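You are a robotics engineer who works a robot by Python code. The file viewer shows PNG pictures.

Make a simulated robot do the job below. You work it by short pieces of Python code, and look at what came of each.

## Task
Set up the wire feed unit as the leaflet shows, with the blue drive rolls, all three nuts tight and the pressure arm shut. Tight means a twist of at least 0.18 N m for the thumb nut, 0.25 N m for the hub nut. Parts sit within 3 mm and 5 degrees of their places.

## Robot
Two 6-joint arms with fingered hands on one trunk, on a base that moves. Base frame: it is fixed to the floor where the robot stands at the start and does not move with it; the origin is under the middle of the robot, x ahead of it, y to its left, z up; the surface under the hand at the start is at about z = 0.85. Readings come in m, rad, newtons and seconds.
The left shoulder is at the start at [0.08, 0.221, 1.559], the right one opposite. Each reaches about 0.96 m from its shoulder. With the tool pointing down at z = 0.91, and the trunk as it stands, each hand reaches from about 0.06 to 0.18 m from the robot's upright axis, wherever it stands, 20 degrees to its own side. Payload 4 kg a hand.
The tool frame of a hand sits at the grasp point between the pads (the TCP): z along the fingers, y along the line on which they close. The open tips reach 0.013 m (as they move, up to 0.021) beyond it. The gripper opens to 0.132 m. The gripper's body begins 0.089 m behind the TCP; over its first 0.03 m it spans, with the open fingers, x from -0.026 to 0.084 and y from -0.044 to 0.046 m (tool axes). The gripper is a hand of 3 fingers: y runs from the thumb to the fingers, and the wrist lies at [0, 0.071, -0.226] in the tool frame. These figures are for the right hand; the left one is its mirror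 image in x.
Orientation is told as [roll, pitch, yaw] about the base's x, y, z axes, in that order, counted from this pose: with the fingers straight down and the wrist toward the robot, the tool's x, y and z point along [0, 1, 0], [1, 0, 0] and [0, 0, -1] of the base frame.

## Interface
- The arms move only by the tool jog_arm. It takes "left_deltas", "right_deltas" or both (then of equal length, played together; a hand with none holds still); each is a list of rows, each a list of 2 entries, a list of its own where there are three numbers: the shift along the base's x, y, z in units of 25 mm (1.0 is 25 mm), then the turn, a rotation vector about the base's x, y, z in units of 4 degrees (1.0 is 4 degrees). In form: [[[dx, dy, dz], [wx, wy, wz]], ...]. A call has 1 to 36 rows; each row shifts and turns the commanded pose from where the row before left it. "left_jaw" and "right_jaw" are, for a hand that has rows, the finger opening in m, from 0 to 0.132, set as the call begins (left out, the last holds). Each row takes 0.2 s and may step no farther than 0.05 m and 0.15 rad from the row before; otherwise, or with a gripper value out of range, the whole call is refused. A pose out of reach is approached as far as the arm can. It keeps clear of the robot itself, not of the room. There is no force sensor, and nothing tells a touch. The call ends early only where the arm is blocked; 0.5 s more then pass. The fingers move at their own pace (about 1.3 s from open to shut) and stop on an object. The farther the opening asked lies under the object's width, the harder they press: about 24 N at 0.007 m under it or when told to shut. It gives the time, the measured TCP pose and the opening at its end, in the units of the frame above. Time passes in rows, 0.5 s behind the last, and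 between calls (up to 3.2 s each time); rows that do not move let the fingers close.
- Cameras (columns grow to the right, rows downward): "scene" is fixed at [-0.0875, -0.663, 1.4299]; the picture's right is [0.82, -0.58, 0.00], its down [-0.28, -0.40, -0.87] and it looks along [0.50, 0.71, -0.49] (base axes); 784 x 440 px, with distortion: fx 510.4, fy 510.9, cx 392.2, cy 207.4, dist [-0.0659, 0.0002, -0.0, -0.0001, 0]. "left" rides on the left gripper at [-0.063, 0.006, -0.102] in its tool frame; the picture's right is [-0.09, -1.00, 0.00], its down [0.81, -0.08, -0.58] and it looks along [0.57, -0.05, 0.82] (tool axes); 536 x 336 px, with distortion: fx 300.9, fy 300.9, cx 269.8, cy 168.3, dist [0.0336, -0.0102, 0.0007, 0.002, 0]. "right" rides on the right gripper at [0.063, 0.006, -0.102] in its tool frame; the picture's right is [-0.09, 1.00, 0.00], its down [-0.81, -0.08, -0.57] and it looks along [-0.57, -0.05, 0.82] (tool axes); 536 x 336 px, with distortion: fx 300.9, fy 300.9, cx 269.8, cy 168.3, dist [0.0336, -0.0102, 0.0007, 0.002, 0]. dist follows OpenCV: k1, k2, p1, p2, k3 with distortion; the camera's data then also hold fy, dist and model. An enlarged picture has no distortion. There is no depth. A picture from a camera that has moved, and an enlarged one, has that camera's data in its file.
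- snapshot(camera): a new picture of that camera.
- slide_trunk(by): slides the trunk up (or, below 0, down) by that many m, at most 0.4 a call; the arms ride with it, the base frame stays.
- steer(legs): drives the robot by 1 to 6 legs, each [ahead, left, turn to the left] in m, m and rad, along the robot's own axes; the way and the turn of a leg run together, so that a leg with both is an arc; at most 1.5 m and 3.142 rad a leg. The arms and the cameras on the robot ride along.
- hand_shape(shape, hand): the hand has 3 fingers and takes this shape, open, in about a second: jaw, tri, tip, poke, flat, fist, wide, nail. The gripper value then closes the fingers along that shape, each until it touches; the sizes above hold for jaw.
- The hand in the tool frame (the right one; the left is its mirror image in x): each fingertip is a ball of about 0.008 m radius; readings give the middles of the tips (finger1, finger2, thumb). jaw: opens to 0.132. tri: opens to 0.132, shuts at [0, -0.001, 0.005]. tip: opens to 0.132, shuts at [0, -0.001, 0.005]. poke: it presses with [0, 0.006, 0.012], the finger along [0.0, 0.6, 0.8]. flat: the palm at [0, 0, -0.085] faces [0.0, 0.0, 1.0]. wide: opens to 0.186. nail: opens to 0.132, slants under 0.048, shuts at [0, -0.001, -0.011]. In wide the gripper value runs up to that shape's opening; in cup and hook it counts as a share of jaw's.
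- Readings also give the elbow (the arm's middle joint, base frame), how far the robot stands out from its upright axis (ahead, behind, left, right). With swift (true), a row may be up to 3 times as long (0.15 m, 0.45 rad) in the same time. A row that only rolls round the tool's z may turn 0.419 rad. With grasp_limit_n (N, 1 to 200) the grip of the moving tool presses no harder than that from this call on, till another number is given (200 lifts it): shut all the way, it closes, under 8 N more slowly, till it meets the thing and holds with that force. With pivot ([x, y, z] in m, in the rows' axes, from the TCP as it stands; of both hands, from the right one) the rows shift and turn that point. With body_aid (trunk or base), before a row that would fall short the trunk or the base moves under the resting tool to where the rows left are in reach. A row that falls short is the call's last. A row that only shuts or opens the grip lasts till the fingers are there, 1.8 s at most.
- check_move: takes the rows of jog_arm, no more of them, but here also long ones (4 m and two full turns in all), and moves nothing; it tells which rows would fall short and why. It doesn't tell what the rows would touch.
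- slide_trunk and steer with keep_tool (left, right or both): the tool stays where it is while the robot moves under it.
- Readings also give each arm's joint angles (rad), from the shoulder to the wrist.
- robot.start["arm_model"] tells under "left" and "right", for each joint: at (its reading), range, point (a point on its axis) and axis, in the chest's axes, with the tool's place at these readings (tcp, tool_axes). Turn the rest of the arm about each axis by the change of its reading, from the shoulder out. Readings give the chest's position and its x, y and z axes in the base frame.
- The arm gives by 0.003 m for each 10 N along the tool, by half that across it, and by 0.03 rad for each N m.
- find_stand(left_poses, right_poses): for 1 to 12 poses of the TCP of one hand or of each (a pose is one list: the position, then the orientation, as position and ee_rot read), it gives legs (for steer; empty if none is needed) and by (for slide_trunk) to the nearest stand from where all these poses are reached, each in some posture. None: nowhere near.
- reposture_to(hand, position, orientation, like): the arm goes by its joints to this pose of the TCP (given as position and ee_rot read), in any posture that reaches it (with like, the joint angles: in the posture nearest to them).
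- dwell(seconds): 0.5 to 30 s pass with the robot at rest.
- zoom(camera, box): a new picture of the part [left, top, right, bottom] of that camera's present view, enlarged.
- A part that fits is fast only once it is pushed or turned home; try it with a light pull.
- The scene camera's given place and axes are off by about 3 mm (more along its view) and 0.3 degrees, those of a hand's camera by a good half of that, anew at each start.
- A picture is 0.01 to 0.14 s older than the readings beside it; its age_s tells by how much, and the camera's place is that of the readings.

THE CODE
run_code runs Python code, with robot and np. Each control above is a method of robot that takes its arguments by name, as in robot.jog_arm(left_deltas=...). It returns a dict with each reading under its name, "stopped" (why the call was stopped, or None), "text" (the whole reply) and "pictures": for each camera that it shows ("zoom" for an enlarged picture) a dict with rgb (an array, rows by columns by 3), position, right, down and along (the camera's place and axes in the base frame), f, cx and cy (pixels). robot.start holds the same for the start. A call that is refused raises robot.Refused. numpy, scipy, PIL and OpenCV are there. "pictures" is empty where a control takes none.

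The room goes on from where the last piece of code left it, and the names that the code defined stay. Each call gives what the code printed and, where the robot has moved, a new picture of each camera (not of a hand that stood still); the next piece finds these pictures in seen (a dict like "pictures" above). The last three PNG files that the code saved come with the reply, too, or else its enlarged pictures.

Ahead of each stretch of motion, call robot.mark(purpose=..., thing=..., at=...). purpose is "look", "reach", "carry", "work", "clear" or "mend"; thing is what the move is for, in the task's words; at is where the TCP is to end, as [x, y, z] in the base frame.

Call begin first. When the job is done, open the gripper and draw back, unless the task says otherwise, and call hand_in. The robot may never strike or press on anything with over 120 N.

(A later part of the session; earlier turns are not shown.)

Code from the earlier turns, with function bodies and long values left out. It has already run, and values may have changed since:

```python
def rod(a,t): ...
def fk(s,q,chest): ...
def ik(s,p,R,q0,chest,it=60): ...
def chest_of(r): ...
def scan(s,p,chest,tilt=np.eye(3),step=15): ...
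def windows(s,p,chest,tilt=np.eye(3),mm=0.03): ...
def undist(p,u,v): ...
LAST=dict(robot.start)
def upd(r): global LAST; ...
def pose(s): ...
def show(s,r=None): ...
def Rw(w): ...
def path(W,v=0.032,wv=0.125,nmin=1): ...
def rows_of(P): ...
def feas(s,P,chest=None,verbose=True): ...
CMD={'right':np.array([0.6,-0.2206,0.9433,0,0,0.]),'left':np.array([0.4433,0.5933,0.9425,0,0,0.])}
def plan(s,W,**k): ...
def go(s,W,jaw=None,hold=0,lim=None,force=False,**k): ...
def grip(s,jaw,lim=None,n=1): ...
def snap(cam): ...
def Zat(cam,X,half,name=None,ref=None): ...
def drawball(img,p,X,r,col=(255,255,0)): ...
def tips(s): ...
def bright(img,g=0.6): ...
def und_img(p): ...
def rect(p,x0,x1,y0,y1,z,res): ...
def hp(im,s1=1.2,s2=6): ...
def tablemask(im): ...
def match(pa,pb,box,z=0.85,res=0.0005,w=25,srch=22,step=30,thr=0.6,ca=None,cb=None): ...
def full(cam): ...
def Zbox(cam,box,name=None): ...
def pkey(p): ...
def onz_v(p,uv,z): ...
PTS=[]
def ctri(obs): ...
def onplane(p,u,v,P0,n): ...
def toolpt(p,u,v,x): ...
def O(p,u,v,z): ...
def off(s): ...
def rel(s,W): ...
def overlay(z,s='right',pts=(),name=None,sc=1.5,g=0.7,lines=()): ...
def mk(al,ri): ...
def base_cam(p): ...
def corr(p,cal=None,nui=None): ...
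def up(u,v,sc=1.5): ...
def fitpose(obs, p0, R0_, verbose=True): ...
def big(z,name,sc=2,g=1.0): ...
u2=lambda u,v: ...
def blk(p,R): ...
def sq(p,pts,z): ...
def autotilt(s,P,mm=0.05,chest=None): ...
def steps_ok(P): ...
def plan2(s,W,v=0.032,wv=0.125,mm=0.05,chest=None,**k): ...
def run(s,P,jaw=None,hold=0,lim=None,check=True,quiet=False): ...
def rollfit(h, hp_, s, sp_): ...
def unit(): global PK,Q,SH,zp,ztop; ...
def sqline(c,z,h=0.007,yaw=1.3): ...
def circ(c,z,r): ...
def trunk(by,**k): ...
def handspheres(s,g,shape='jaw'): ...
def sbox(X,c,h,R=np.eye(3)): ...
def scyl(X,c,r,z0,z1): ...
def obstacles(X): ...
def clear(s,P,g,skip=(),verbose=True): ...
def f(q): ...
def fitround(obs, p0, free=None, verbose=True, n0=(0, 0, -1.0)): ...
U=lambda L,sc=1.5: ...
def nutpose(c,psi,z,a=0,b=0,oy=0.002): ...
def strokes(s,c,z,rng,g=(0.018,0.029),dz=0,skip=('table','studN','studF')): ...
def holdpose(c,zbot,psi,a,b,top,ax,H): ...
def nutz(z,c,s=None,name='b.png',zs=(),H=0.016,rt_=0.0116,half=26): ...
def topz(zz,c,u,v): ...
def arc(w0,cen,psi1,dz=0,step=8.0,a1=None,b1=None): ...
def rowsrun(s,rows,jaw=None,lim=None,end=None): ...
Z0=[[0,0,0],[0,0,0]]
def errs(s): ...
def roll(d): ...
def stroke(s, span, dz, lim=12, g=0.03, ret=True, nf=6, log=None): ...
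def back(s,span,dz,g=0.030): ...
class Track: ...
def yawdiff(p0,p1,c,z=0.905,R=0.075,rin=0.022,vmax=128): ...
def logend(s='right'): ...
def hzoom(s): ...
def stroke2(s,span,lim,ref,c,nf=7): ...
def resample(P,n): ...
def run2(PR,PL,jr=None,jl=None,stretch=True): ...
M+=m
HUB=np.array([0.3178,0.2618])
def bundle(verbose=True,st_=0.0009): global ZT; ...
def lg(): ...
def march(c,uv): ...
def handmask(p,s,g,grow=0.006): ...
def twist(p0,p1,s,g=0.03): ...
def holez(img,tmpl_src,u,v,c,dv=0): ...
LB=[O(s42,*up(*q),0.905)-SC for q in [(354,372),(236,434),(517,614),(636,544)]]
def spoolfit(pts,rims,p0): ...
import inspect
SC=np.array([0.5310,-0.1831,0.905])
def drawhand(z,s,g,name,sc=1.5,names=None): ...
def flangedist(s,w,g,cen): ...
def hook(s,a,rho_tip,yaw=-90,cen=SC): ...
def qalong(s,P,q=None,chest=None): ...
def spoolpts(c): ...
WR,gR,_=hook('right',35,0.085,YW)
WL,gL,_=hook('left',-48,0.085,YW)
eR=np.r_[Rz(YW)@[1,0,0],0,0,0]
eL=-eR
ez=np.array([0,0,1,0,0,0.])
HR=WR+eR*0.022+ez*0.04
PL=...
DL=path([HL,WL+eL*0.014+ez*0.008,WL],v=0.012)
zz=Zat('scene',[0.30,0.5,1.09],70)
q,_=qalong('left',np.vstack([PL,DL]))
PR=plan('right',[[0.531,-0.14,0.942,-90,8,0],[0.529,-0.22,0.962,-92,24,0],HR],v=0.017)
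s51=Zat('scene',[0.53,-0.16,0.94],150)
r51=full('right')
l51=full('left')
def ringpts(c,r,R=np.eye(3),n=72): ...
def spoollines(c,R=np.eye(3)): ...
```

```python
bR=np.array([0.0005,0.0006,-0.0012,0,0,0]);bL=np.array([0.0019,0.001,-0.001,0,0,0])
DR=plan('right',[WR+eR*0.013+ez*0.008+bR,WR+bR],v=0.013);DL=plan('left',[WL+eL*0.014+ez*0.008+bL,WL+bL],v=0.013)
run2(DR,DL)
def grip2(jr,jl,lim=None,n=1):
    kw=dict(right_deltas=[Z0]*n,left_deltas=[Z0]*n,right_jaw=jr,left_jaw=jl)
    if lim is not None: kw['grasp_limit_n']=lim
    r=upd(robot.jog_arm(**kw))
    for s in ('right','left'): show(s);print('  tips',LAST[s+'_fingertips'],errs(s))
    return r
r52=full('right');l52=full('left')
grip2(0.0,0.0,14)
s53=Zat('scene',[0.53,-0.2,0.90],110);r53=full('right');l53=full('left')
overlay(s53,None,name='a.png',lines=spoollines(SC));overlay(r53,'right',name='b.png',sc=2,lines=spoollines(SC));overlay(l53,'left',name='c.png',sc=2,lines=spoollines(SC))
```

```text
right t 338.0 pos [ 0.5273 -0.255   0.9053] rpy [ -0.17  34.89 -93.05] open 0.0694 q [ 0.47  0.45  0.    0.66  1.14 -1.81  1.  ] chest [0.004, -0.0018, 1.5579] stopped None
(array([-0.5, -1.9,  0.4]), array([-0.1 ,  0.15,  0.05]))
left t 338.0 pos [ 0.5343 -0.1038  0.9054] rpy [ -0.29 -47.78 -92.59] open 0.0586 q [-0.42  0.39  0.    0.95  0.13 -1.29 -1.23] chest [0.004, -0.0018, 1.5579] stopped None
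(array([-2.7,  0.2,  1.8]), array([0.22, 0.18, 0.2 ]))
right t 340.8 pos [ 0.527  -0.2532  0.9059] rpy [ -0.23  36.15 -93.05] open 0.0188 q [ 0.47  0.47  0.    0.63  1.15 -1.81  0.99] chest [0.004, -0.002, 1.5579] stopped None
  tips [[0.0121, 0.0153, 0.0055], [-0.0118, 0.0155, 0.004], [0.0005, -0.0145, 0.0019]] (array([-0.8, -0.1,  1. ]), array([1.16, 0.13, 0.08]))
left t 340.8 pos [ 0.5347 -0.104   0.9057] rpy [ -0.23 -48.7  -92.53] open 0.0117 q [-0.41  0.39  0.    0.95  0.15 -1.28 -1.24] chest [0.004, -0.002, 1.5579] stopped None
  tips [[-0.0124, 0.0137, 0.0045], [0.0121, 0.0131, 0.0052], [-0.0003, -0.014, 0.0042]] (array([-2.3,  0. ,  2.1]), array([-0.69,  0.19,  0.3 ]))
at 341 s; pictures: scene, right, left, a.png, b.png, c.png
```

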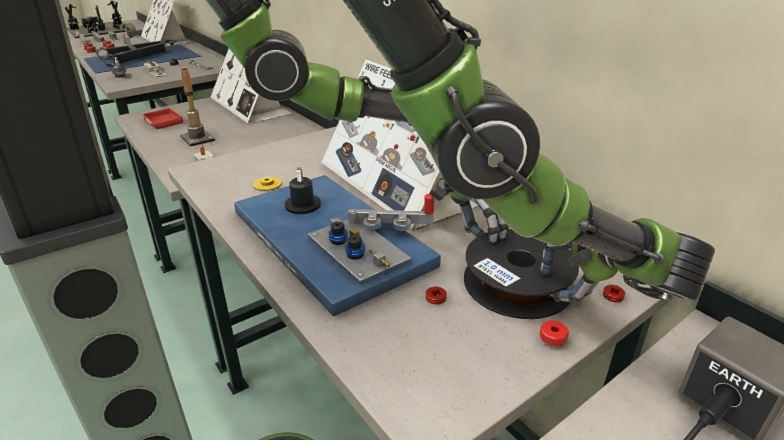

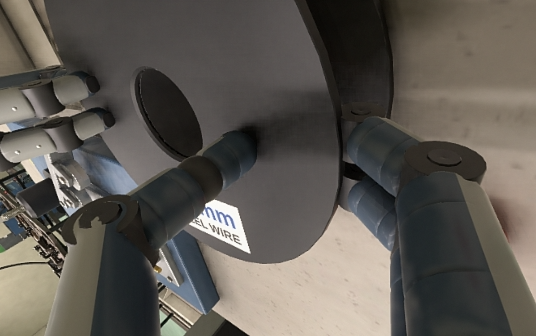

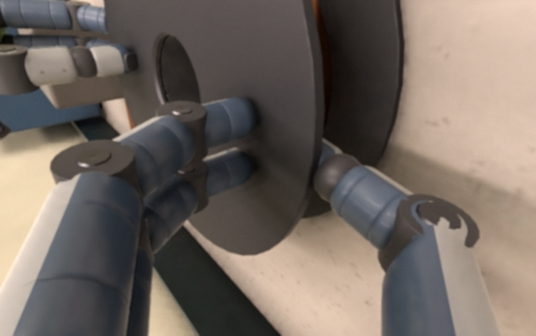

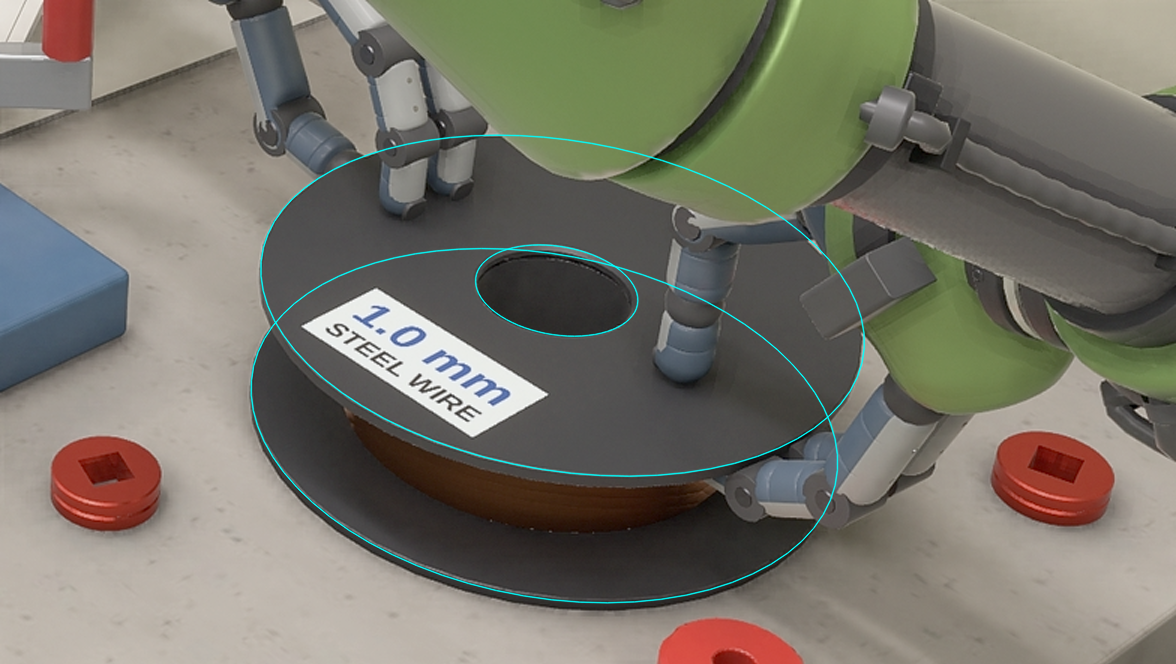

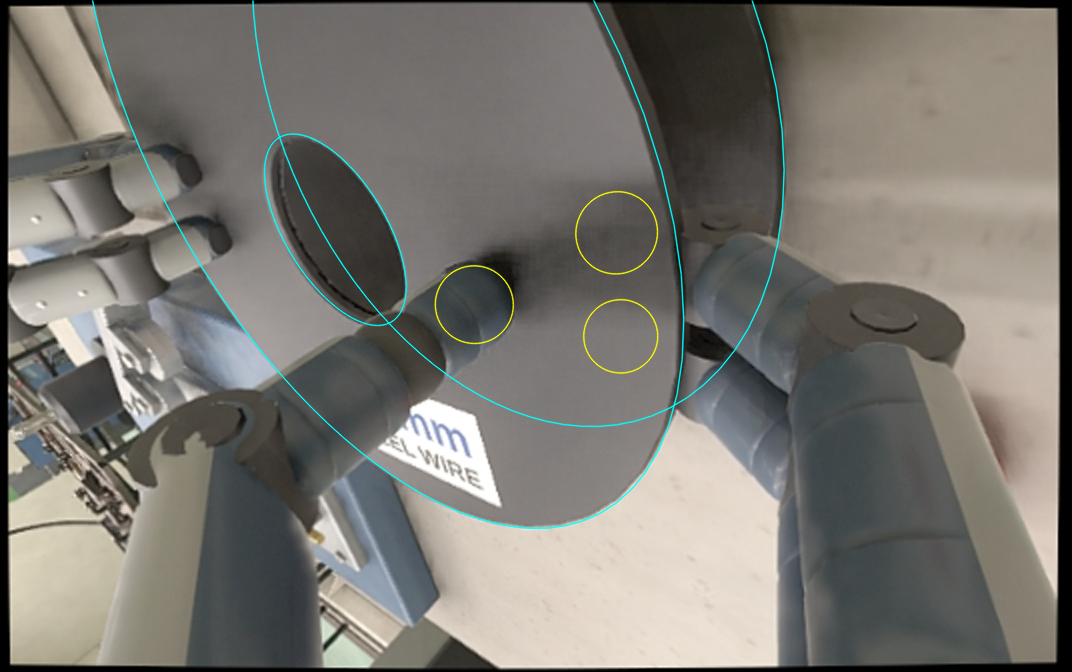

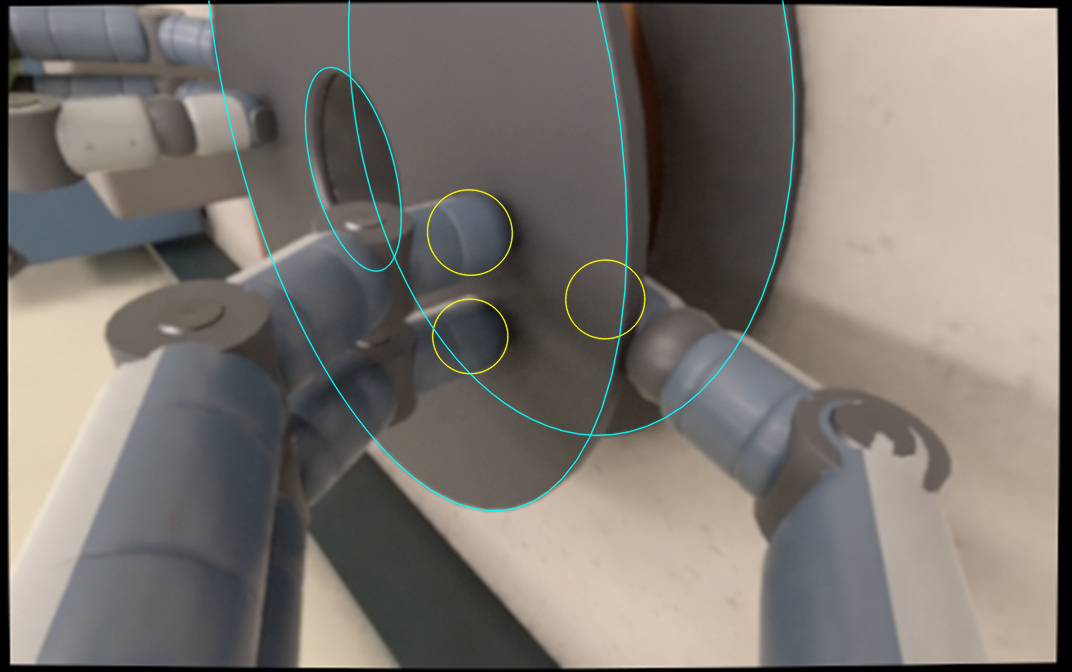

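```python
oR=CMD['right']-np.r_[SC,0,0,0];oL=CMD['left']-np.r_[SC,0,0,0];SCMD=SC.copy()
def carry(W,v=0.025,nmin=1):
    global SCMD
    Pc=path([[*SCMD,0]]+[[*c,0] for c in W],v=v,nmin=nmin)
    PR=Pc-Pc[0]+CMD['right'];PL=Pc-Pc[0]+CMD['left']
    assert feas('right',PR)>0 and feas('left',PL)>0
    r=run2(PR,PL,stretch=False);SCMD=Pc[-1,:3].copy()
    for s in ('right','left'): print(s,LAST[s+'_fingertips'])
robot.mark(purpose='carry',thing='spool',at=[float(x) for x in np.array([HUB[0],HUB[1],0.943])+oR[:3]])
carry([SC+[0,0,0.032]],v=0.01)
s54=Zat('scene',[0.53,-0.2,0.92],110);r54=full('right');l54=full('left')
overlay(s54,None,name='a.png',lines=spoollines(SCMD));overlay(r54,'right',name='b.png',sc=2,lines=spoollines(SCMD));overlay(l54,'left',name='c.png',sc=2,lines=spoollines(SCMD))
```

```text
n 5 margins [0.21, 0.2, 0.18, 0.17, 0.16, 0.15] q_end [ 0.46  0.39  0.    0.87  1.18 -1.86  1.14]
n 5 margins [0.74, 0.72, 0.69, 0.65, 0.63, 0.62] q_end [-0.41  0.37  0.    1.06  0.14 -1.39 -1.23]
right t 342.6 pos [ 0.5283 -0.2548  0.9383] rpy [ -0.17  36.27 -93.11] open 0.0177 q [ 0.47  0.38  0.    0.88  1.2  -1.88  1.14] chest [0.0064, -0.0019, 1.5582] stopped None
(array([ 0.5, -1.7,  1.4]), array([ 1.27,  0.07, -0.01]))
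left t 342.6 pos [ 0.5345 -0.1047  0.9373] rpy [ -0.34 -48.82 -92.53] open 0.0117 q [-0.42  0.35  0.    1.1   0.15 -1.4  -1.23] chest [0.0064, -0.0019, 1.5582] stopped None
(array([-2.5, -0.7,  1.7]), array([-0.8 ,  0.27,  0.21]))
right [[0.0121, 0.0153, 0.0055], [-0.0124, 0.0165, 0.0054], [0.0003, -0.013, 0.0024]]
left [[-0.0115, 0.0096, 0.0046], [0.0127, 0.01, 0.0042], [0.0, -0.0166, 0.0051]]
at 343 s; pictures: scene, right, left, a.png, b.png, c.png
```

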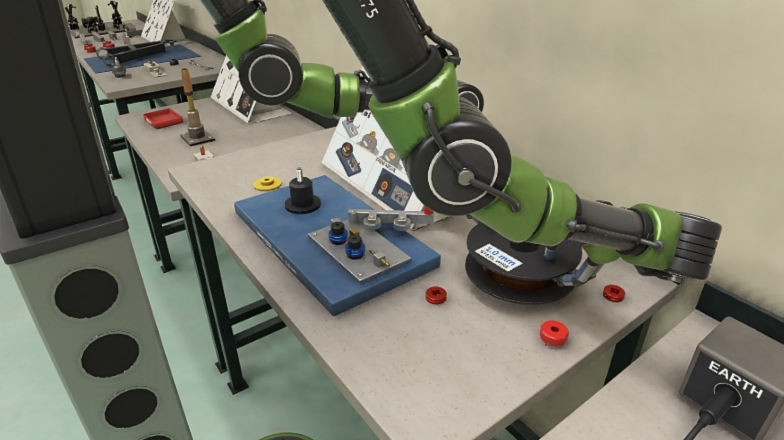

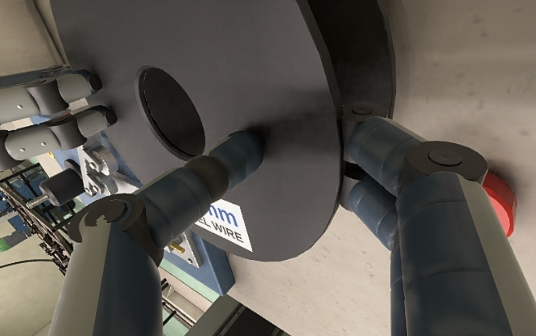

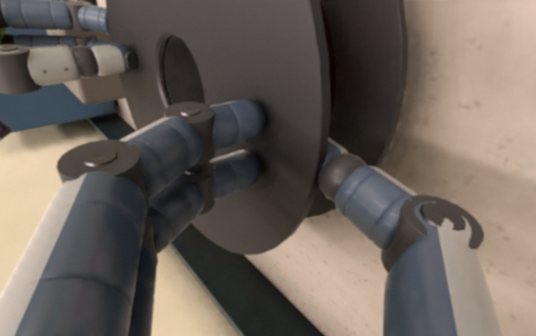

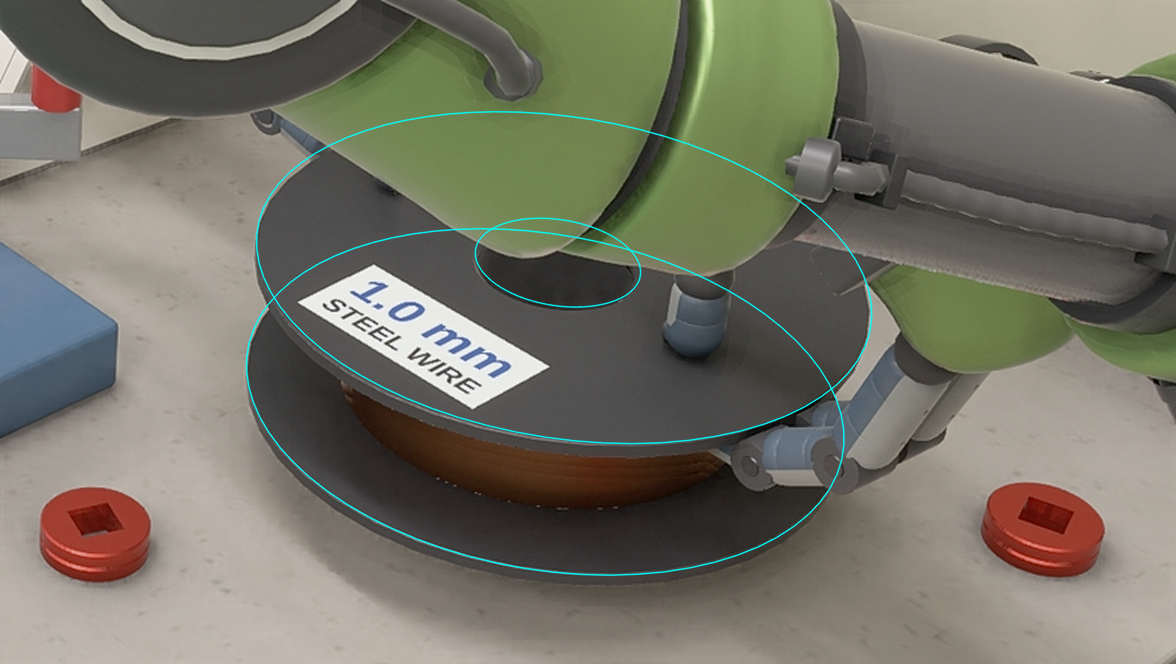

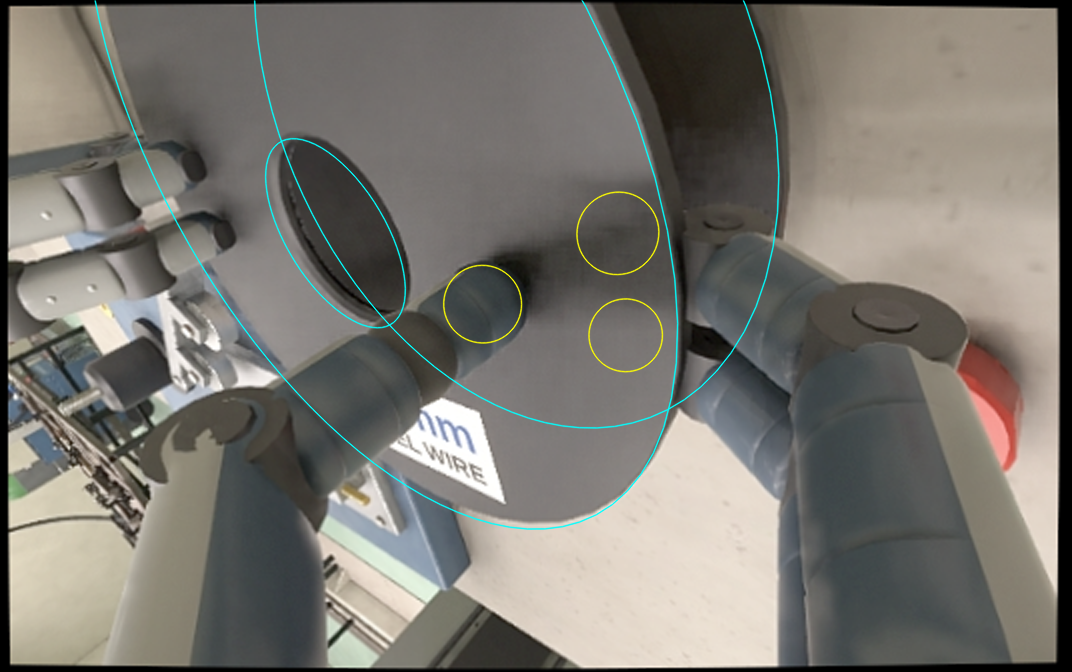

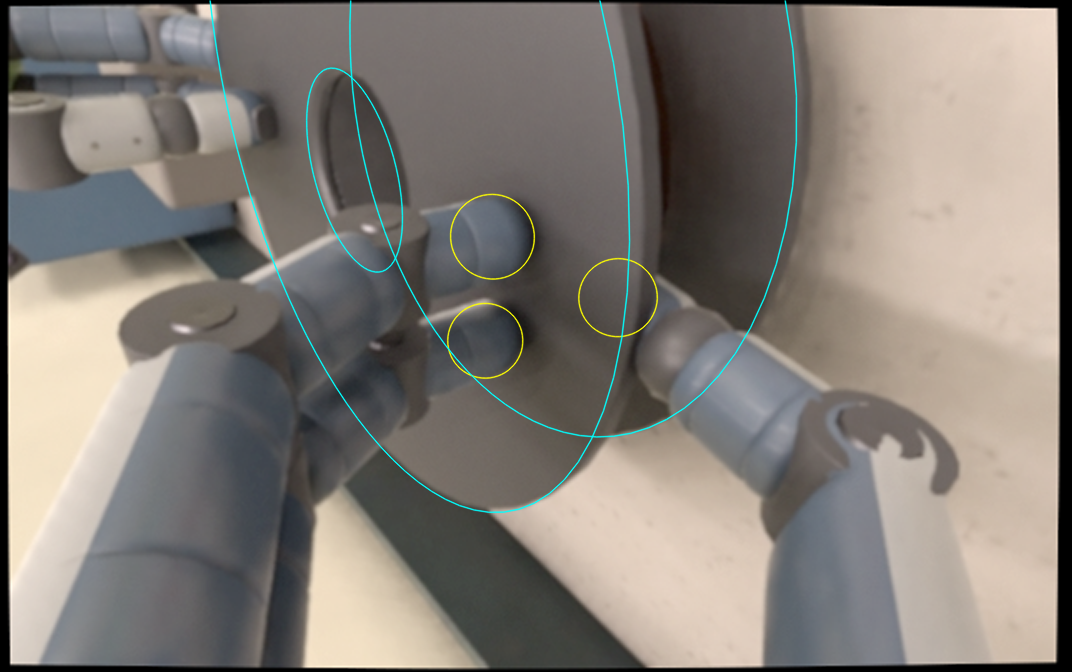

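```python
carry([[0.505,-0.175,0.972],[0.465,-0.15,1.008],[0.415,-0.065,1.037],[0.35,0.12,1.044],[HUB[0]+0.004,HUB[1]-0.025,1.043],[HUB[0],HUB[1],1.036]],v=0.024)
s55=Zat('scene',[HUB[0],HUB[1],0.98],80);r55=full('right');l55=full('left')
overlay(s55,None,name='a.png',lines=spoollines(SCMD));overlay(r55,'right',name='b.png',sc=2,lines=spoollines(SCMD));overlay(l55,'left',name='c.png',sc=2,lines=spoollines(SCMD))
```

```text
n 25 margins [0.15, 0.13, 0.09, 0.06, 0.05, 0.04, 0.05, 0.07, 0.11, 0.15, 0.2, 0.26, 0.32, 0.39, 0.46, 0.54, 0.59, 0.59, 0.59, 0.59, 0.6, 0.62, 0.64, 0.67, 0.7, 0.72] q_end [-0.79 -0.17  0.    1.84  1.09 -0.81  1.99]
n 25 margins [0.62, 0.57, 0.5, 0.43, 0.37, 0.32, 0.28, 0.25, 0.22, 0.19, 0.18, 0.17, 0.16, 0.15, 0.13, 0.12, 0.11, 0.1, 0.09, 0.08, 0.07, 0.06, 0.05, 0.05, 0.05, 0.06] q_end [ 0.77 -0.08  0.    1.92  0.1  -1.95 -2.36]
right t 348.0 pos [0.3146 0.194  1.0383] rpy [ -0.11  36.44 -93.11] open 0.0177 q [-0.79 -0.18  0.    1.85  1.14 -0.8   1.95] chest [0.0031, 0.0028, 1.5586] stopped None
(array([-0. ,  2.2,  2.4]), array([ 1.44,  0.02, -0.04]))
left t 348.0 pos [0.3223 0.3432 1.0372] rpy [ -0.06 -49.05 -92.82] open 0.0117 q [ 0.78 -0.08  0.    1.94  0.12 -1.96 -2.36] chest [0.0031, 0.0028, 1.5586] stopped None
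(array([-1.5,  2.3,  2.6]), array([-1.04,  0.09,  0.14]))
right [[0.0121, 0.0153, 0.0055], [-0.0126, 0.0157, 0.0037], [0.0003, -0.013, 0.0024]]
left [[-0.0115, 0.0096, 0.0046], [0.0127, 0.01, 0.0042], [-0.0001, -0.0174, 0.0043]]
at 348 s; pictures: scene, right, left, a.png, b.png, c.png
```

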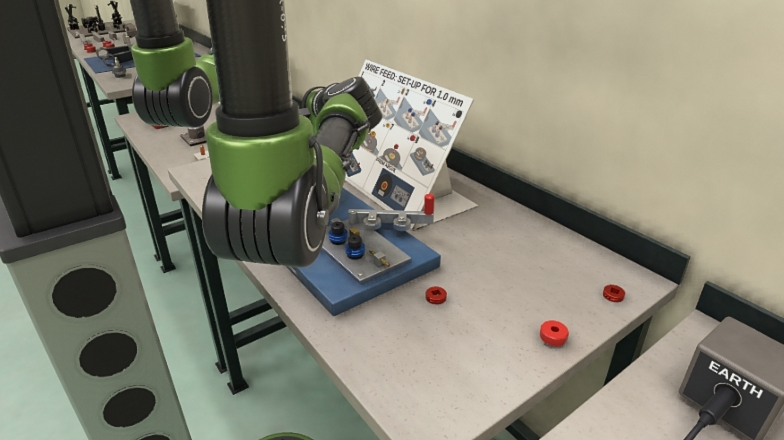

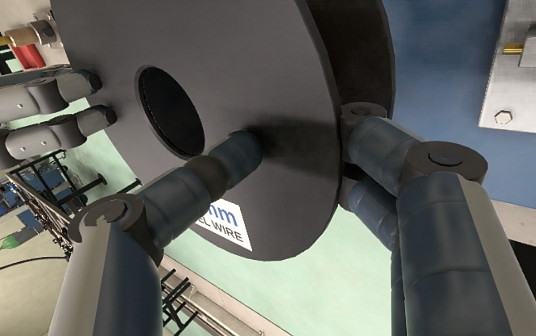

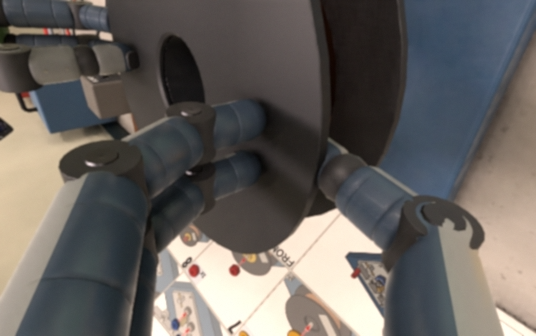

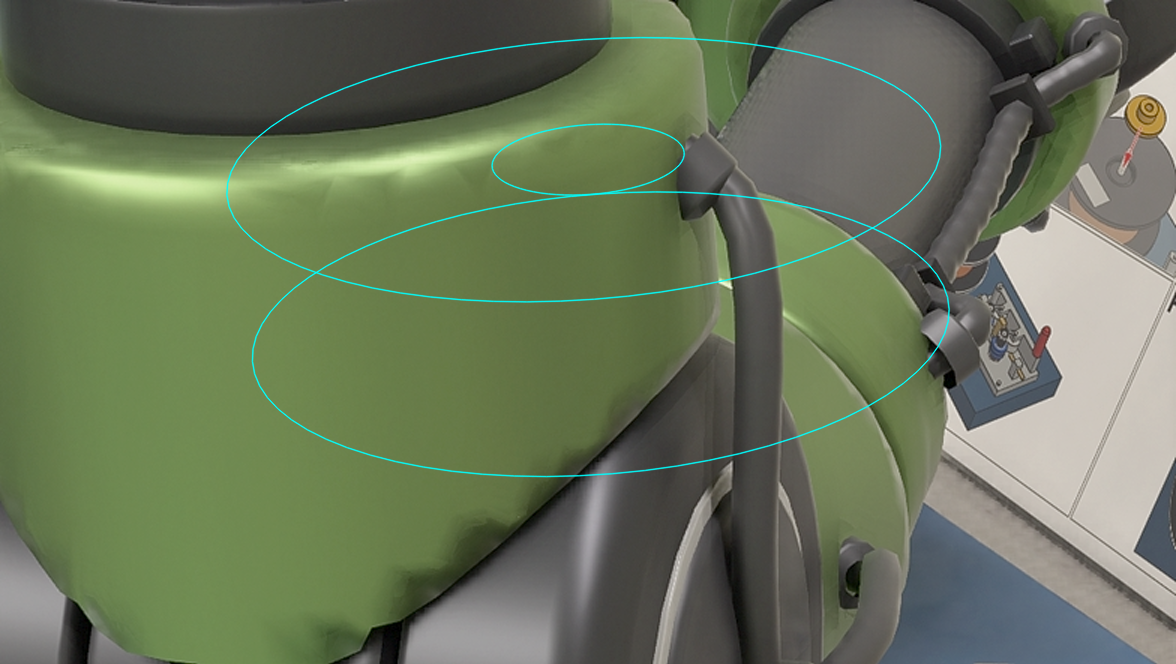

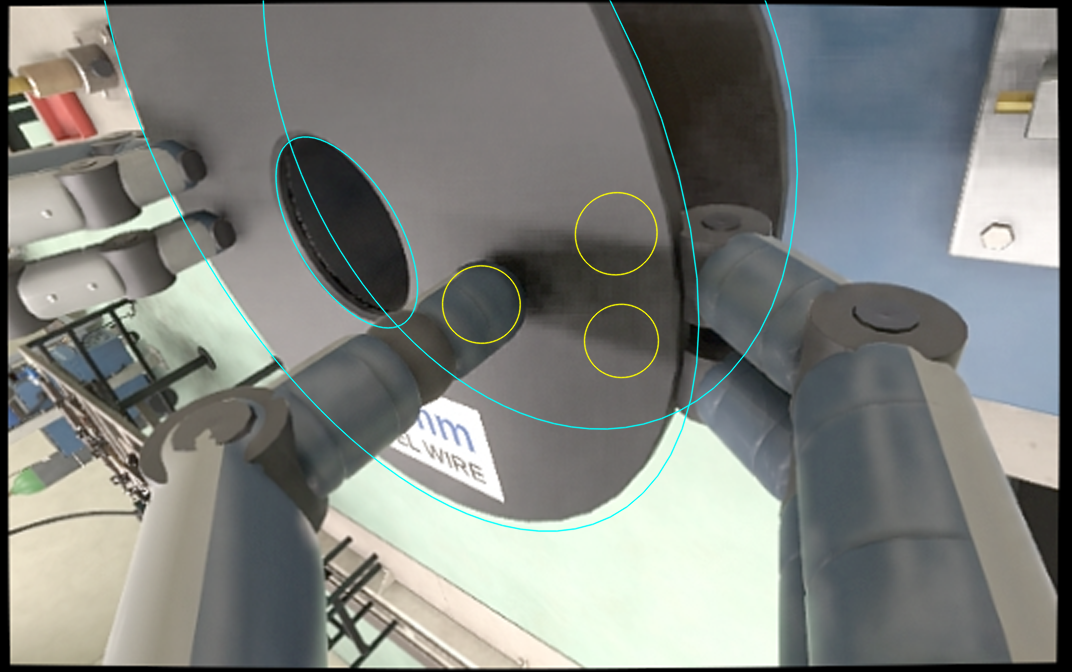

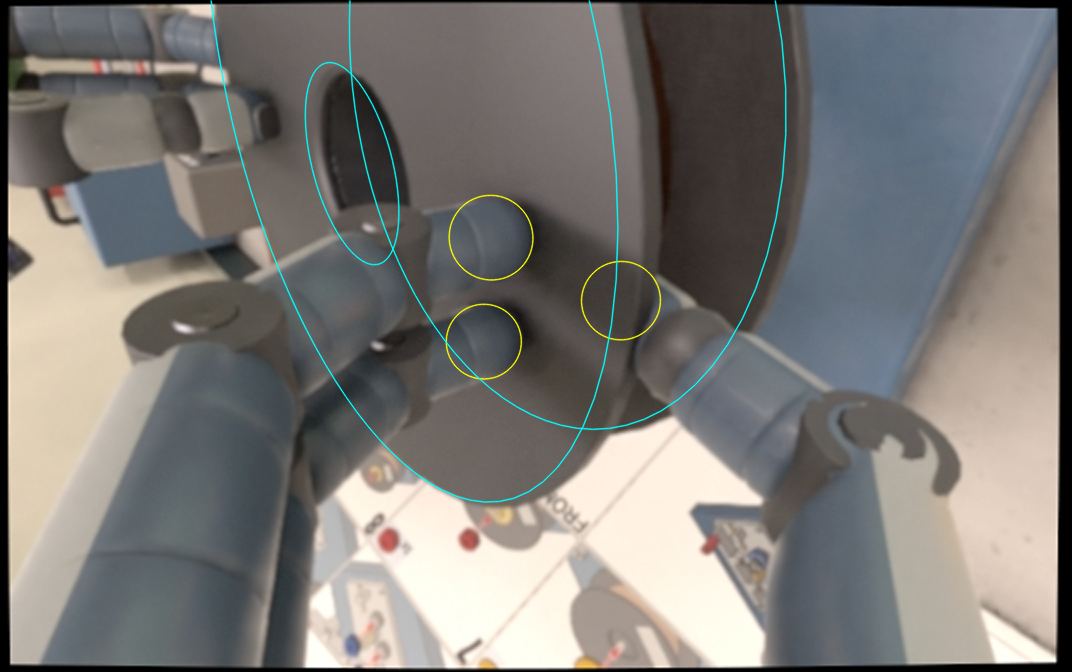

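```python
print(PTS.keys() if hasattr(PTS,'keys') else PTS)
overlay(r55,None,name='b.png',sc=2.5,g=0.55);overlay(l55,None,name='c.png',sc=2.5,g=0.55)
print({k:np.round(v,4) for k,v in PTS.items()})
```

```text
82],
        [ 85,  87,  90],
        [109, 106, 104]]], shape=(443, 784, 3), dtype=uint8), 'cam': 'scene', 'tool': {'left': (array([0.4197, 0.5266, 0.8939]), array([[ 0.9275, -0.3739, -0.0054],
       [-0.3739, -0.9275,  0.    ],
       [-0.005 ,  0.002 , -1.    ]])), 'right': (array([ 0.6174, -0.096 ,  0.936 ]), array([[ 1.    , -0.0002, -0.001 ],
       [-0.0002, -1.    , -0.001 ],
       [-0.001 ,  0.001 , -1.    ]]))}, '_b': (array([-0.0875, -0.663 ,  1.4299]), array([[ 0.8168, -0.2823,  0.5032],
       [-0.577 , -0.3996,  0.7124],
       [-0.    , -0.8722, -0.4892]]))}, 416.5, 264.5)], [({'position': array([0.2402, 0.1012, 1.0446]), 'right': array([ 0.3066,  0.9517, -0.0121]), 'down': array([ 0.7705, -0.2406,  0.5903]), 'along': array([ 0.5589, -0.1903, -0.8071]), 'f': 800.4, 'cx': 273.2, 'cy': 260.6, 'age_s': 0.023, 'rgb': array([[[190, 178, 169],
        [198, 186, 178],
        [205, 192, 184],
        ...,
        [249, 230, 221],
        [252, 233, 224],
        [254, 234, 227]],

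       [[202, 188, 180],
        [206, 193, 185],
        [207, 193, 186],
        ...,
        [248, 229, 220],
        [248, 229, 221],
        [250, 230, 223]],

       [[208, 192, 186],
        [211, 196, 190],
        [211, 196, 189],
        ...,
        [248, 229, 220],
        [248, 229, 220],
        [246, 227, 219]],

       ...,

       [[ 55,  63,  74],
        [ 54,  63,  74],
        [ 54,  64,  75],
        ...,
        [ 87,  94, 104],
        [ 87,  94, 104],
        [ 87,  95, 105]],

       [[ 52,  61,  71],
        [ 52,  61,  72],
        [ 53,  63,  74],
        ...,
        [ 89,  95, 105],
        [ 86,  93, 103],
        [ 87,  95, 105]],

       [[ 50,  59,  69],
        [ 49,  58,  69],
        [ 51,  61,  71],
        ...,
        [ 87,  95, 104],
        [ 87,  96, 104],
        [ 87,  97, 105]]], shape=(332, 536, 3), dtype=uint8), 'cam': 'left', 'tool': {'left': (array([0.3022, 0.079 , 0.9439]), array([[ 0.9185, -0.3951,  0.014 ],
       [-0.3948, -0.9186, -0.018 ],
       [ 0.02  ,  0.011 , -0.9997]])), 'right': (array([ 0.6179, -0.0967,  0.9352]), array([[ 1.    , -0.0002,  0.001 ],
       [-0.0002, -1.    , -0.001 ],
       [ 0.001 ,  0.001 , -1.    ]]))}, '_b': (array([0.2404, 0.1003, 1.0446]), array([[ 0.3078,  0.7704,  0.5583],
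       [ 0.9514, -0.2416, -0.1911],
       [-0.0123,  0.59  , -0.8073]]))}, 284.75, 80.75), ({'position': array([-0.0875, -0.663 ,  1.4299]), 'right': array([ 0.8168, -0.577 ,  0.    ]), 'down': array([-0.2823, -0.3996, -0.8722]), 'along': array([ 0.5032,  0.7124, -0.4892]), 'f': 7063.3, 'cx': 1198.6, 'cy': -8.8, 'age_s': 0.044, 'rgb': array([[[ 34,  32,  33],
        [ 34,  33,  33],
        [ 35,  34,  33],
        ...,
        [ 80, 102, 130],
        [ 81, 104, 132],
        [ 80, 103, 132]],

       [[ 34,  33,  34],
        [ 34,  33,  33],
        [ 35,  34,  34],
        ...,
        [ 80, 103, 131],
        [ 80, 103, 131],
        [ 80, 104, 132]],

       [[ 34,  34,  35],
        [ 35,  34,  35],
        [ 34,  32,  33],
        ...,
        [ 79, 103, 130],
        [ 79, 103, 131],
        [ 79, 103, 131]],

       ...,

       [[ 69,  87, 112],
        [ 69,  87, 111],
        [ 68,  87, 110],
        ...,
        [ 71,  70,  64],
        [ 70,  69,  64],
        [ 69,  68,  62]],

       [[ 71,  89, 114],
        [ 69,  88, 112],
        [ 68,  87, 110],
        ...,
        [ 72,  72,  66],
        [ 73,  72,  67],
        [ 73,  73,  67]],

       [[ 71,  90, 116],
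        [ 69,  89, 113],
        [ 67,  87, 110],
        ...,
        [ 74,  74,  67],
        [ 75,  74,  68],
        [ 73,  73,  67]]], shape=(443, 784, 3), dtype=uint8), 'cam': 'scene', 'tool': {'left': (array([0.3022, 0.079 , 0.9439]), array([[ 0.9185, -0.3951,  0.014 ],
       [-0.3948, -0.9186, -0.018 ],
       [ 0.02  ,  0.011 , -0.9997]])), 'right': (array([ 0.6179, -0.0967,  0.9352]), array([[ 1.    , -0.0002,  0.001 ],
       [-0.0002, -1.    , -0.001 ],
       [ 0.001 ,  0.001 , -1.    ]]))}, '_b': (array([-0.0875, -0.663 ,  1.4299]), array([[ 0.8168, -0.2823,  0.5032],
       [-0.577 , -0.3996,  0.7124],
       [-0.    , -0.8722, -0.4892]]))}, 375.1666666666667, 327.1666666666667)], [({'position': array([0.2402, 0.1012, 1.0446]), 'right': array([ 0.3066,  0.9517, -0.0121]), 'down': array([ 0.7705, -0.2406,  0.5903]), 'along': array([ 0.5589, -0.1903, -0.8071]), 'f': 1798.6, 'cx': -176.1, 'cy': 996.8, 'age_s': 0.023, 'rgb': array([[[ 94,  99, 114],
        [ 93,  98, 113],
        [ 93,  99, 114],
        ...,
        [102, 114, 137],
        [102, 113, 137],
        [102, 113, 136]],

       [[ 95, 101, 115],
        [ 93,  98, 113],
        [ 92,  98, 112],
        ...,
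        [103, 116, 138],
        [100, 112, 134],
        [102, 113, 135]],

       [[ 96, 102, 115],
        [ 96, 101, 115],
        [ 93,  99, 113],
        ...,
        [104, 117, 138],
        [103, 115, 137],
        [101, 113, 134]],

       ...,

       [[221, 204, 199],
        [219, 202, 197],
        [218, 201, 197],
        ...,
        [ 93, 105, 127],
        [ 92, 104, 126],
        [ 91, 103, 125]],

       [[223, 207, 202],
        [222, 205, 201],
        [220, 203, 199],
        ...,
        [ 94, 105, 128],
        [ 92, 104, 126],
        [ 93, 103, 126]],

       [[228, 212, 207],
        [224, 207, 203],
        [224, 206, 203],
        ...,
        [ 95, 106, 129],
        [ 94, 105, 128],
        [ 93, 103, 126]]], shape=(332, 536, 3), dtype=uint8), 'cam': 'left', 'tool': {'left': (array([0.3022, 0.079 , 0.9439]), array([[ 0.9185, -0.3951,  0.014 ],
       [-0.3948, -0.9186, -0.018 ],
       [ 0.02  ,  0.011 , -0.9997]])), 'right': (array([ 0.6179, -0.0967,  0.9352]), array([[ 1.    , -0.0002,  0.001 ],
       [-0.0002, -1.    , -0.001 ],
       [ 0.001 ,  0.001 , -1.    ]]))}, '_b': (array([0.2404, 0.1003, 1.0446]), array([[ 0.3078,  0.7704,  0.5583],
       [ 0.9514, -0.2416, -0.1911],
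       [-0.0123,  0.59  , -0.8073]]))}, 273, 117), ({'position': array([-0.0875, -0.663 ,  1.4299]), 'right': array([ 0.8168, -0.577 ,  0.    ]), 'down': array([-0.2823, -0.3996, -0.8722]), 'along': array([ 0.5032,  0.7124, -0.4892]), 'f': 7063.3, 'cx': 1198.6, 'cy': -8.8, 'age_s': 0.044, 'rgb': array([[[ 34,  32,  33],
        [ 34,  33,  33],
        [ 35,  34,  33],
        ...,
        [ 80, 102, 130],
        [ 81, 104, 132],
        [ 80, 103, 132]],

       [[ 34,  33,  34],
        [ 34,  33,  33],
        [ 35,  34,  34],
        ...,
        [ 80, 103, 131],
        [ 80, 103, 131],
        [ 80, 104, 132]],

       [[ 34,  34,  35],
        [ 35,  34,  35],
        [ 34,  32,  33],
        ...,
        [ 79, 103, 130],
        [ 79, 103, 131],
        [ 79, 103, 131]],

       ...,

       [[ 69,  87, 112],
        [ 69,  87, 111],
        [ 68,  87, 110],
        ...,
        [ 71,  70,  64],
        [ 70,  69,  64],
        [ 69,  68,  62]],

       [[ 71,  89, 114],
        [ 69,  88, 112],
        [ 68,  87, 110],
        ...,
        [ 72,  72,  66],
        [ 73,  72,  67],
        [ 73,  73,  67]],

       [[ 71,  90, 116],
        [ 69,  89, 113],
        [ 67,  87, 110],
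        ...,
        [ 74,  74,  67],
        [ 75,  74,  68],
        [ 73,  73,  67]]], shape=(443, 784, 3), dtype=uint8), 'cam': 'scene', 'tool': {'left': (array([0.3022, 0.079 , 0.9439]), array([[ 0.9185, -0.3951,  0.014 ],
       [-0.3948, -0.9186, -0.018 ],
       [ 0.02  ,  0.011 , -0.9997]])), 'right': (array([ 0.6179, -0.0967,  0.9352]), array([[ 1.    , -0.0002,  0.001 ],
       [-0.0002, -1.    , -0.001 ],
       [ 0.001 ,  0.001 , -1.    ]]))}, '_b': (array([-0.0875, -0.663 ,  1.4299]), array([[ 0.8168, -0.2823,  0.5032],
       [-0.577 , -0.3996,  0.7124],
       [-0.    , -0.8722, -0.4892]]))}, 126.5, 348.5)]]
Traceback (most recent call last):
  File "code122", line 3, in <module>
    print({k:np.round(v,4) for k,v in PTS.items()})
                                      ^^^^^^^^^
AttributeError: 'list' object has no attribute 'items'
at 348 s; pictures: b.png, c.png
```

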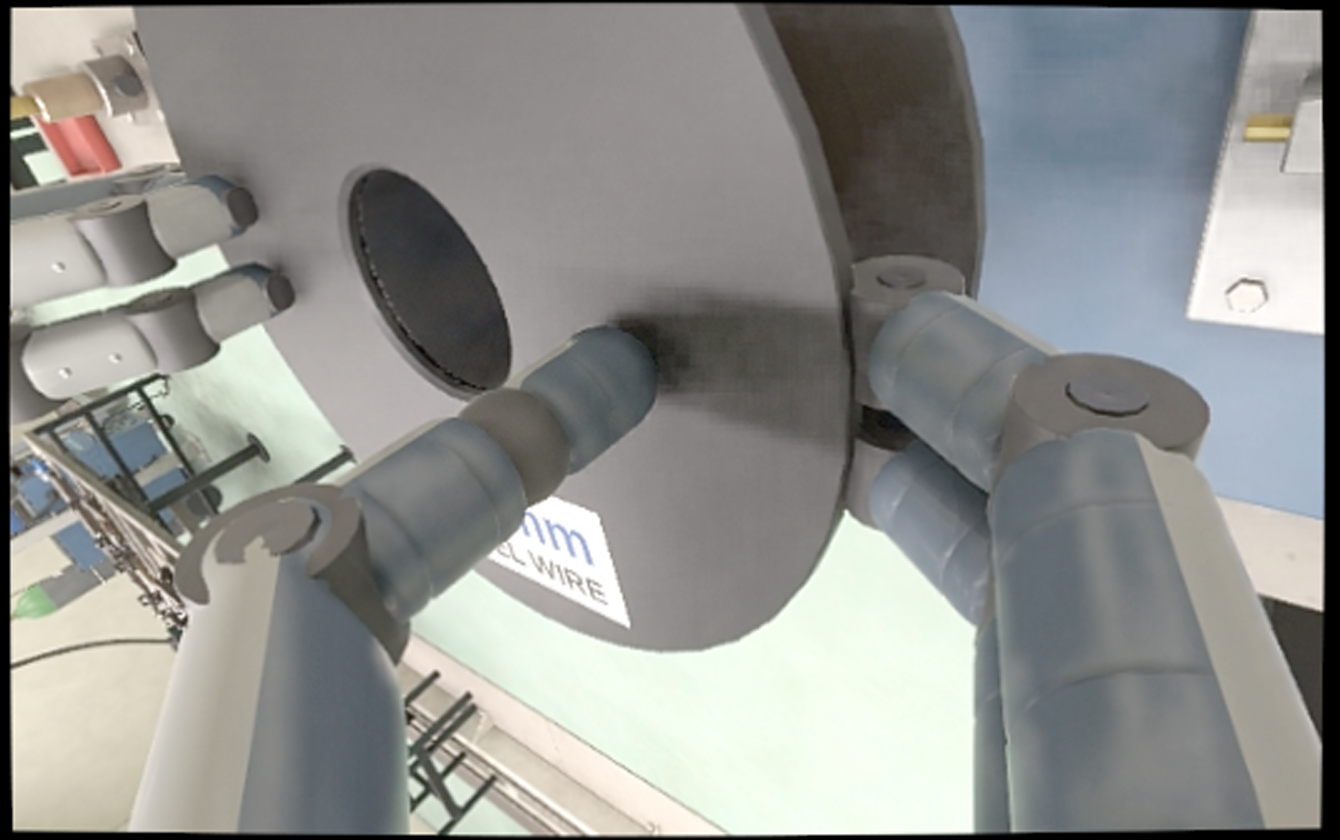

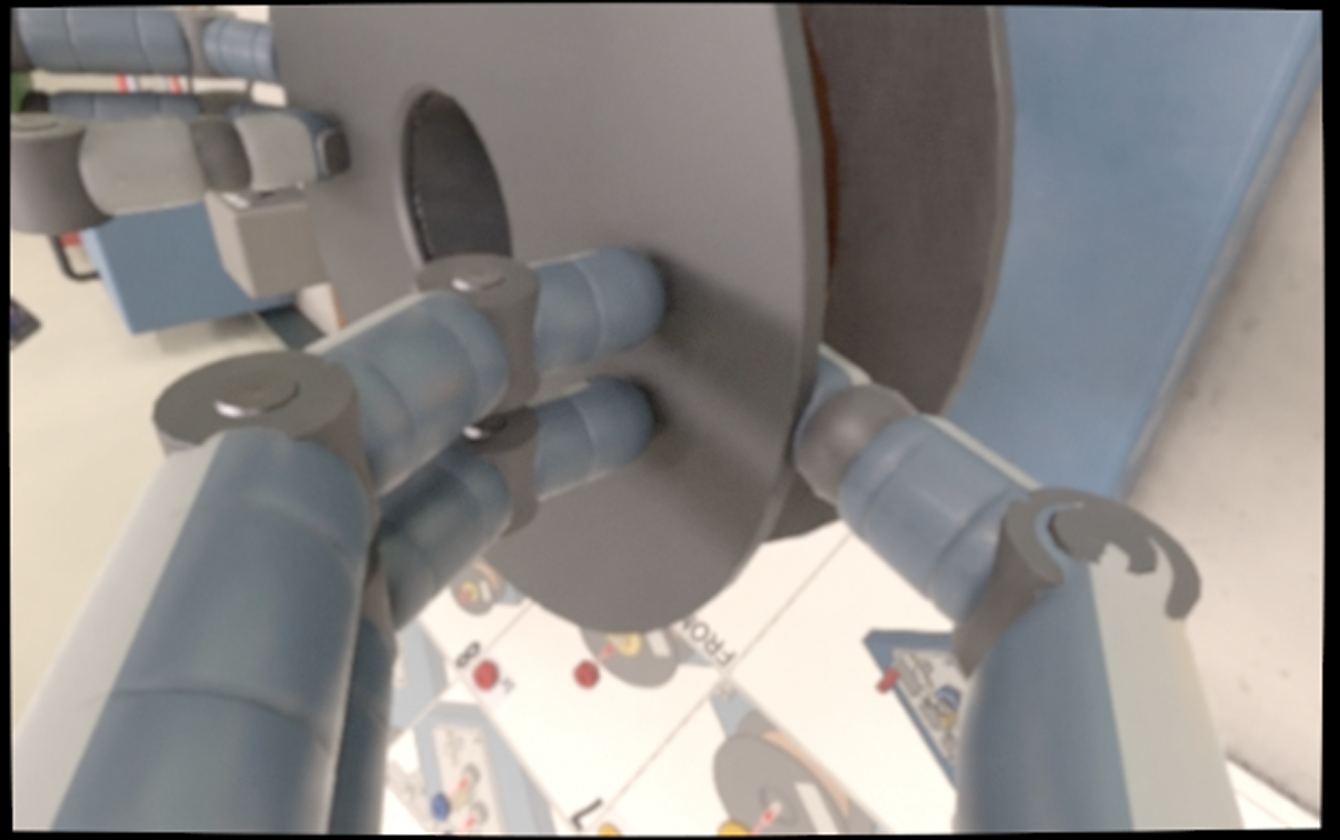

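```python
V=lambda L:U(L,2.5)
rimR=[(r55,V([(134,10),(152,80),(180,160),(218,245),(262,325),(320,410),(352,450),(480,573),(540,612),(600,637),(680,651),(735,641),(790,598)]),0.0997,0),
      (r55,V([(737,5),(775,90),(812,185),(836,290),(848,380)]),0.0997,0),
      (r55,V([(372,163),(345,185),(340,225),(360,285),(400,355),(440,392),(510,350),(497,285),(465,228),(420,182)]),0.0272,0),
      (r55,V([(950,10),(972,85),(985,180),(983,250)]),0.0997,0.055)]
ptsR=[(r55,*up(599,515,2.5),LB[3]),(r55,*up(630,628,2.5),LB[2])]
rimL=[(l55,V([(270,10),(276,70),(308,200),(325,275),(342,325),(485,560),(530,600),(580,624),(630,632),(680,620),(720,590)]),0.0997,0),
      (l55,V([(777,8),(792,100),(803,200),(804,310),(790,420),(770,500)]),0.0997,0),
      (l55,V([(425,84),(402,105),(394,150),(400,215),(510,240),(497,170),(470,115)]),0.0272,0),
      (l55,V([(1004,10),(1013,100),(1012,200),(995,300),(965,385),(790,537)]),0.0997,0.055)]
cR,RR=spoolfit(ptsR,rimR,SCMD);cL,RL=spoolfit([],rimL,SCMD);cB,RB=spoolfit(ptsR,rimR+rimL,SCMD)
print('HUB',HUB,'SCMD',SCMD)
print('plate corner',O(r55,*up(1187,317,2.5),0.890),'screw',O(r55,*up(1247,294,2.5),0.893),'tube tip',O(r55,*up(1244,128,2.5),0.9026))
print(type(M),np.round(np.array(M),4) if not isinstance(M,dict) else list(M)[:40])
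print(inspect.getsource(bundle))
```

```text
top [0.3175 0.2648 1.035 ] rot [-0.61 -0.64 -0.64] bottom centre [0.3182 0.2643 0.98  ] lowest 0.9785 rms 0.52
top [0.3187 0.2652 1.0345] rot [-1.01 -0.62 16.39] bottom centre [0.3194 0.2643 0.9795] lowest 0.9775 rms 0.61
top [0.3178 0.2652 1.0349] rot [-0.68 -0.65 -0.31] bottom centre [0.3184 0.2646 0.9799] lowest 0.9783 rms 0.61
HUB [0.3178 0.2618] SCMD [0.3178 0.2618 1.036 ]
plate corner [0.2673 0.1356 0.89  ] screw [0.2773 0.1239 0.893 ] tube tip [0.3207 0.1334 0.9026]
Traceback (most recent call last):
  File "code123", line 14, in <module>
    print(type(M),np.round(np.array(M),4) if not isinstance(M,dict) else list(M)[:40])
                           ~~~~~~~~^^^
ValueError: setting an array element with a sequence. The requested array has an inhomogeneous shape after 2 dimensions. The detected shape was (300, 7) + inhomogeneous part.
at 348 s; pictures: none, as the robot has not moved
```

```python
def carry2(W,dzl=0,v=0.012):
    global SCMD
    Pc=path([[*SCMD,0]]+[[*c,0] for c in W],v=v)
    t=np.clip(np.arange(len(Pc))/min(3,len(Pc)-1),0,1)[:,None]
    PR=Pc-Pc[0]+CMD['right']-ez*t*dzl/2;PL=Pc-Pc[0]+CMD['left']+ez*t*dzl/2
    assert feas('right',PR)>0 and feas('left',PL)>0
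    r=run2(PR,PL,stretch=False);SCMD=Pc[-1,:3].copy()
    for s in ('right','left'): print(s,LAST[s+'_fingertips'])
xy=SCMD[:2]+np.array([-0.0005,-0.0026])
carry2([[*xy,1.012],[*xy,0.983]],dzl=0.0018,v=0.01)
r56=full('right');l56=full('left')
c=np.array([HUB[0],HUB[1],0.982])
overlay(r56,'right',name='b.png',sc=2,lines=spoollines(c));overlay(l56,'left',name='c.png',sc=2,lines=spoollines(c))
```

```text
n 7 margins [0.72, 0.74, 0.76, 0.79, 0.82, 0.85, 0.88, 0.89] q_end [-0.78 -0.16  0.    1.68  1.25 -0.76  1.77]
n 7 margins [0.06, 0.07, 0.1, 0.13, 0.16, 0.18, 0.2, 0.21] q_end [ 0.76 -0.1   0.    1.79  0.1  -1.79 -2.36]
right t 350.7 pos [0.3129 0.191  0.9828] rpy [ -0.11  35.81 -92.99] open 0.0184 q [-0.78 -0.18  0.    1.69  1.27 -0.75  1.76] chest [0.0032, 0.0052, 1.5582] stopped None
(array([-1.2,  1.8,  0.8]), array([0.81, 0.05, 0.08]))
left t 350.7 pos [0.3205 0.3411 0.9843] rpy [ -0.34 -49.1  -92.48] open 0.0112 q [ 0.78 -0.1   0.    1.8   0.11 -1.81 -2.37] chest [0.0032, 0.0052, 1.5582] stopped None
(array([-2.8,  2.8,  1.8]), array([-1.09,  0.28,  0.27]))
right [[0.0121, 0.0153, 0.0055], [-0.0126, 0.0157, 0.0037], [-0.0002, -0.0133, 0.0019]]
left [[-0.0115, 0.0096, 0.0046], [0.0127, 0.01, 0.0042], [-0.0001, -0.0156, 0.0037]]
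at 351 s; pictures: scene, right, left, b.png, c.png
```

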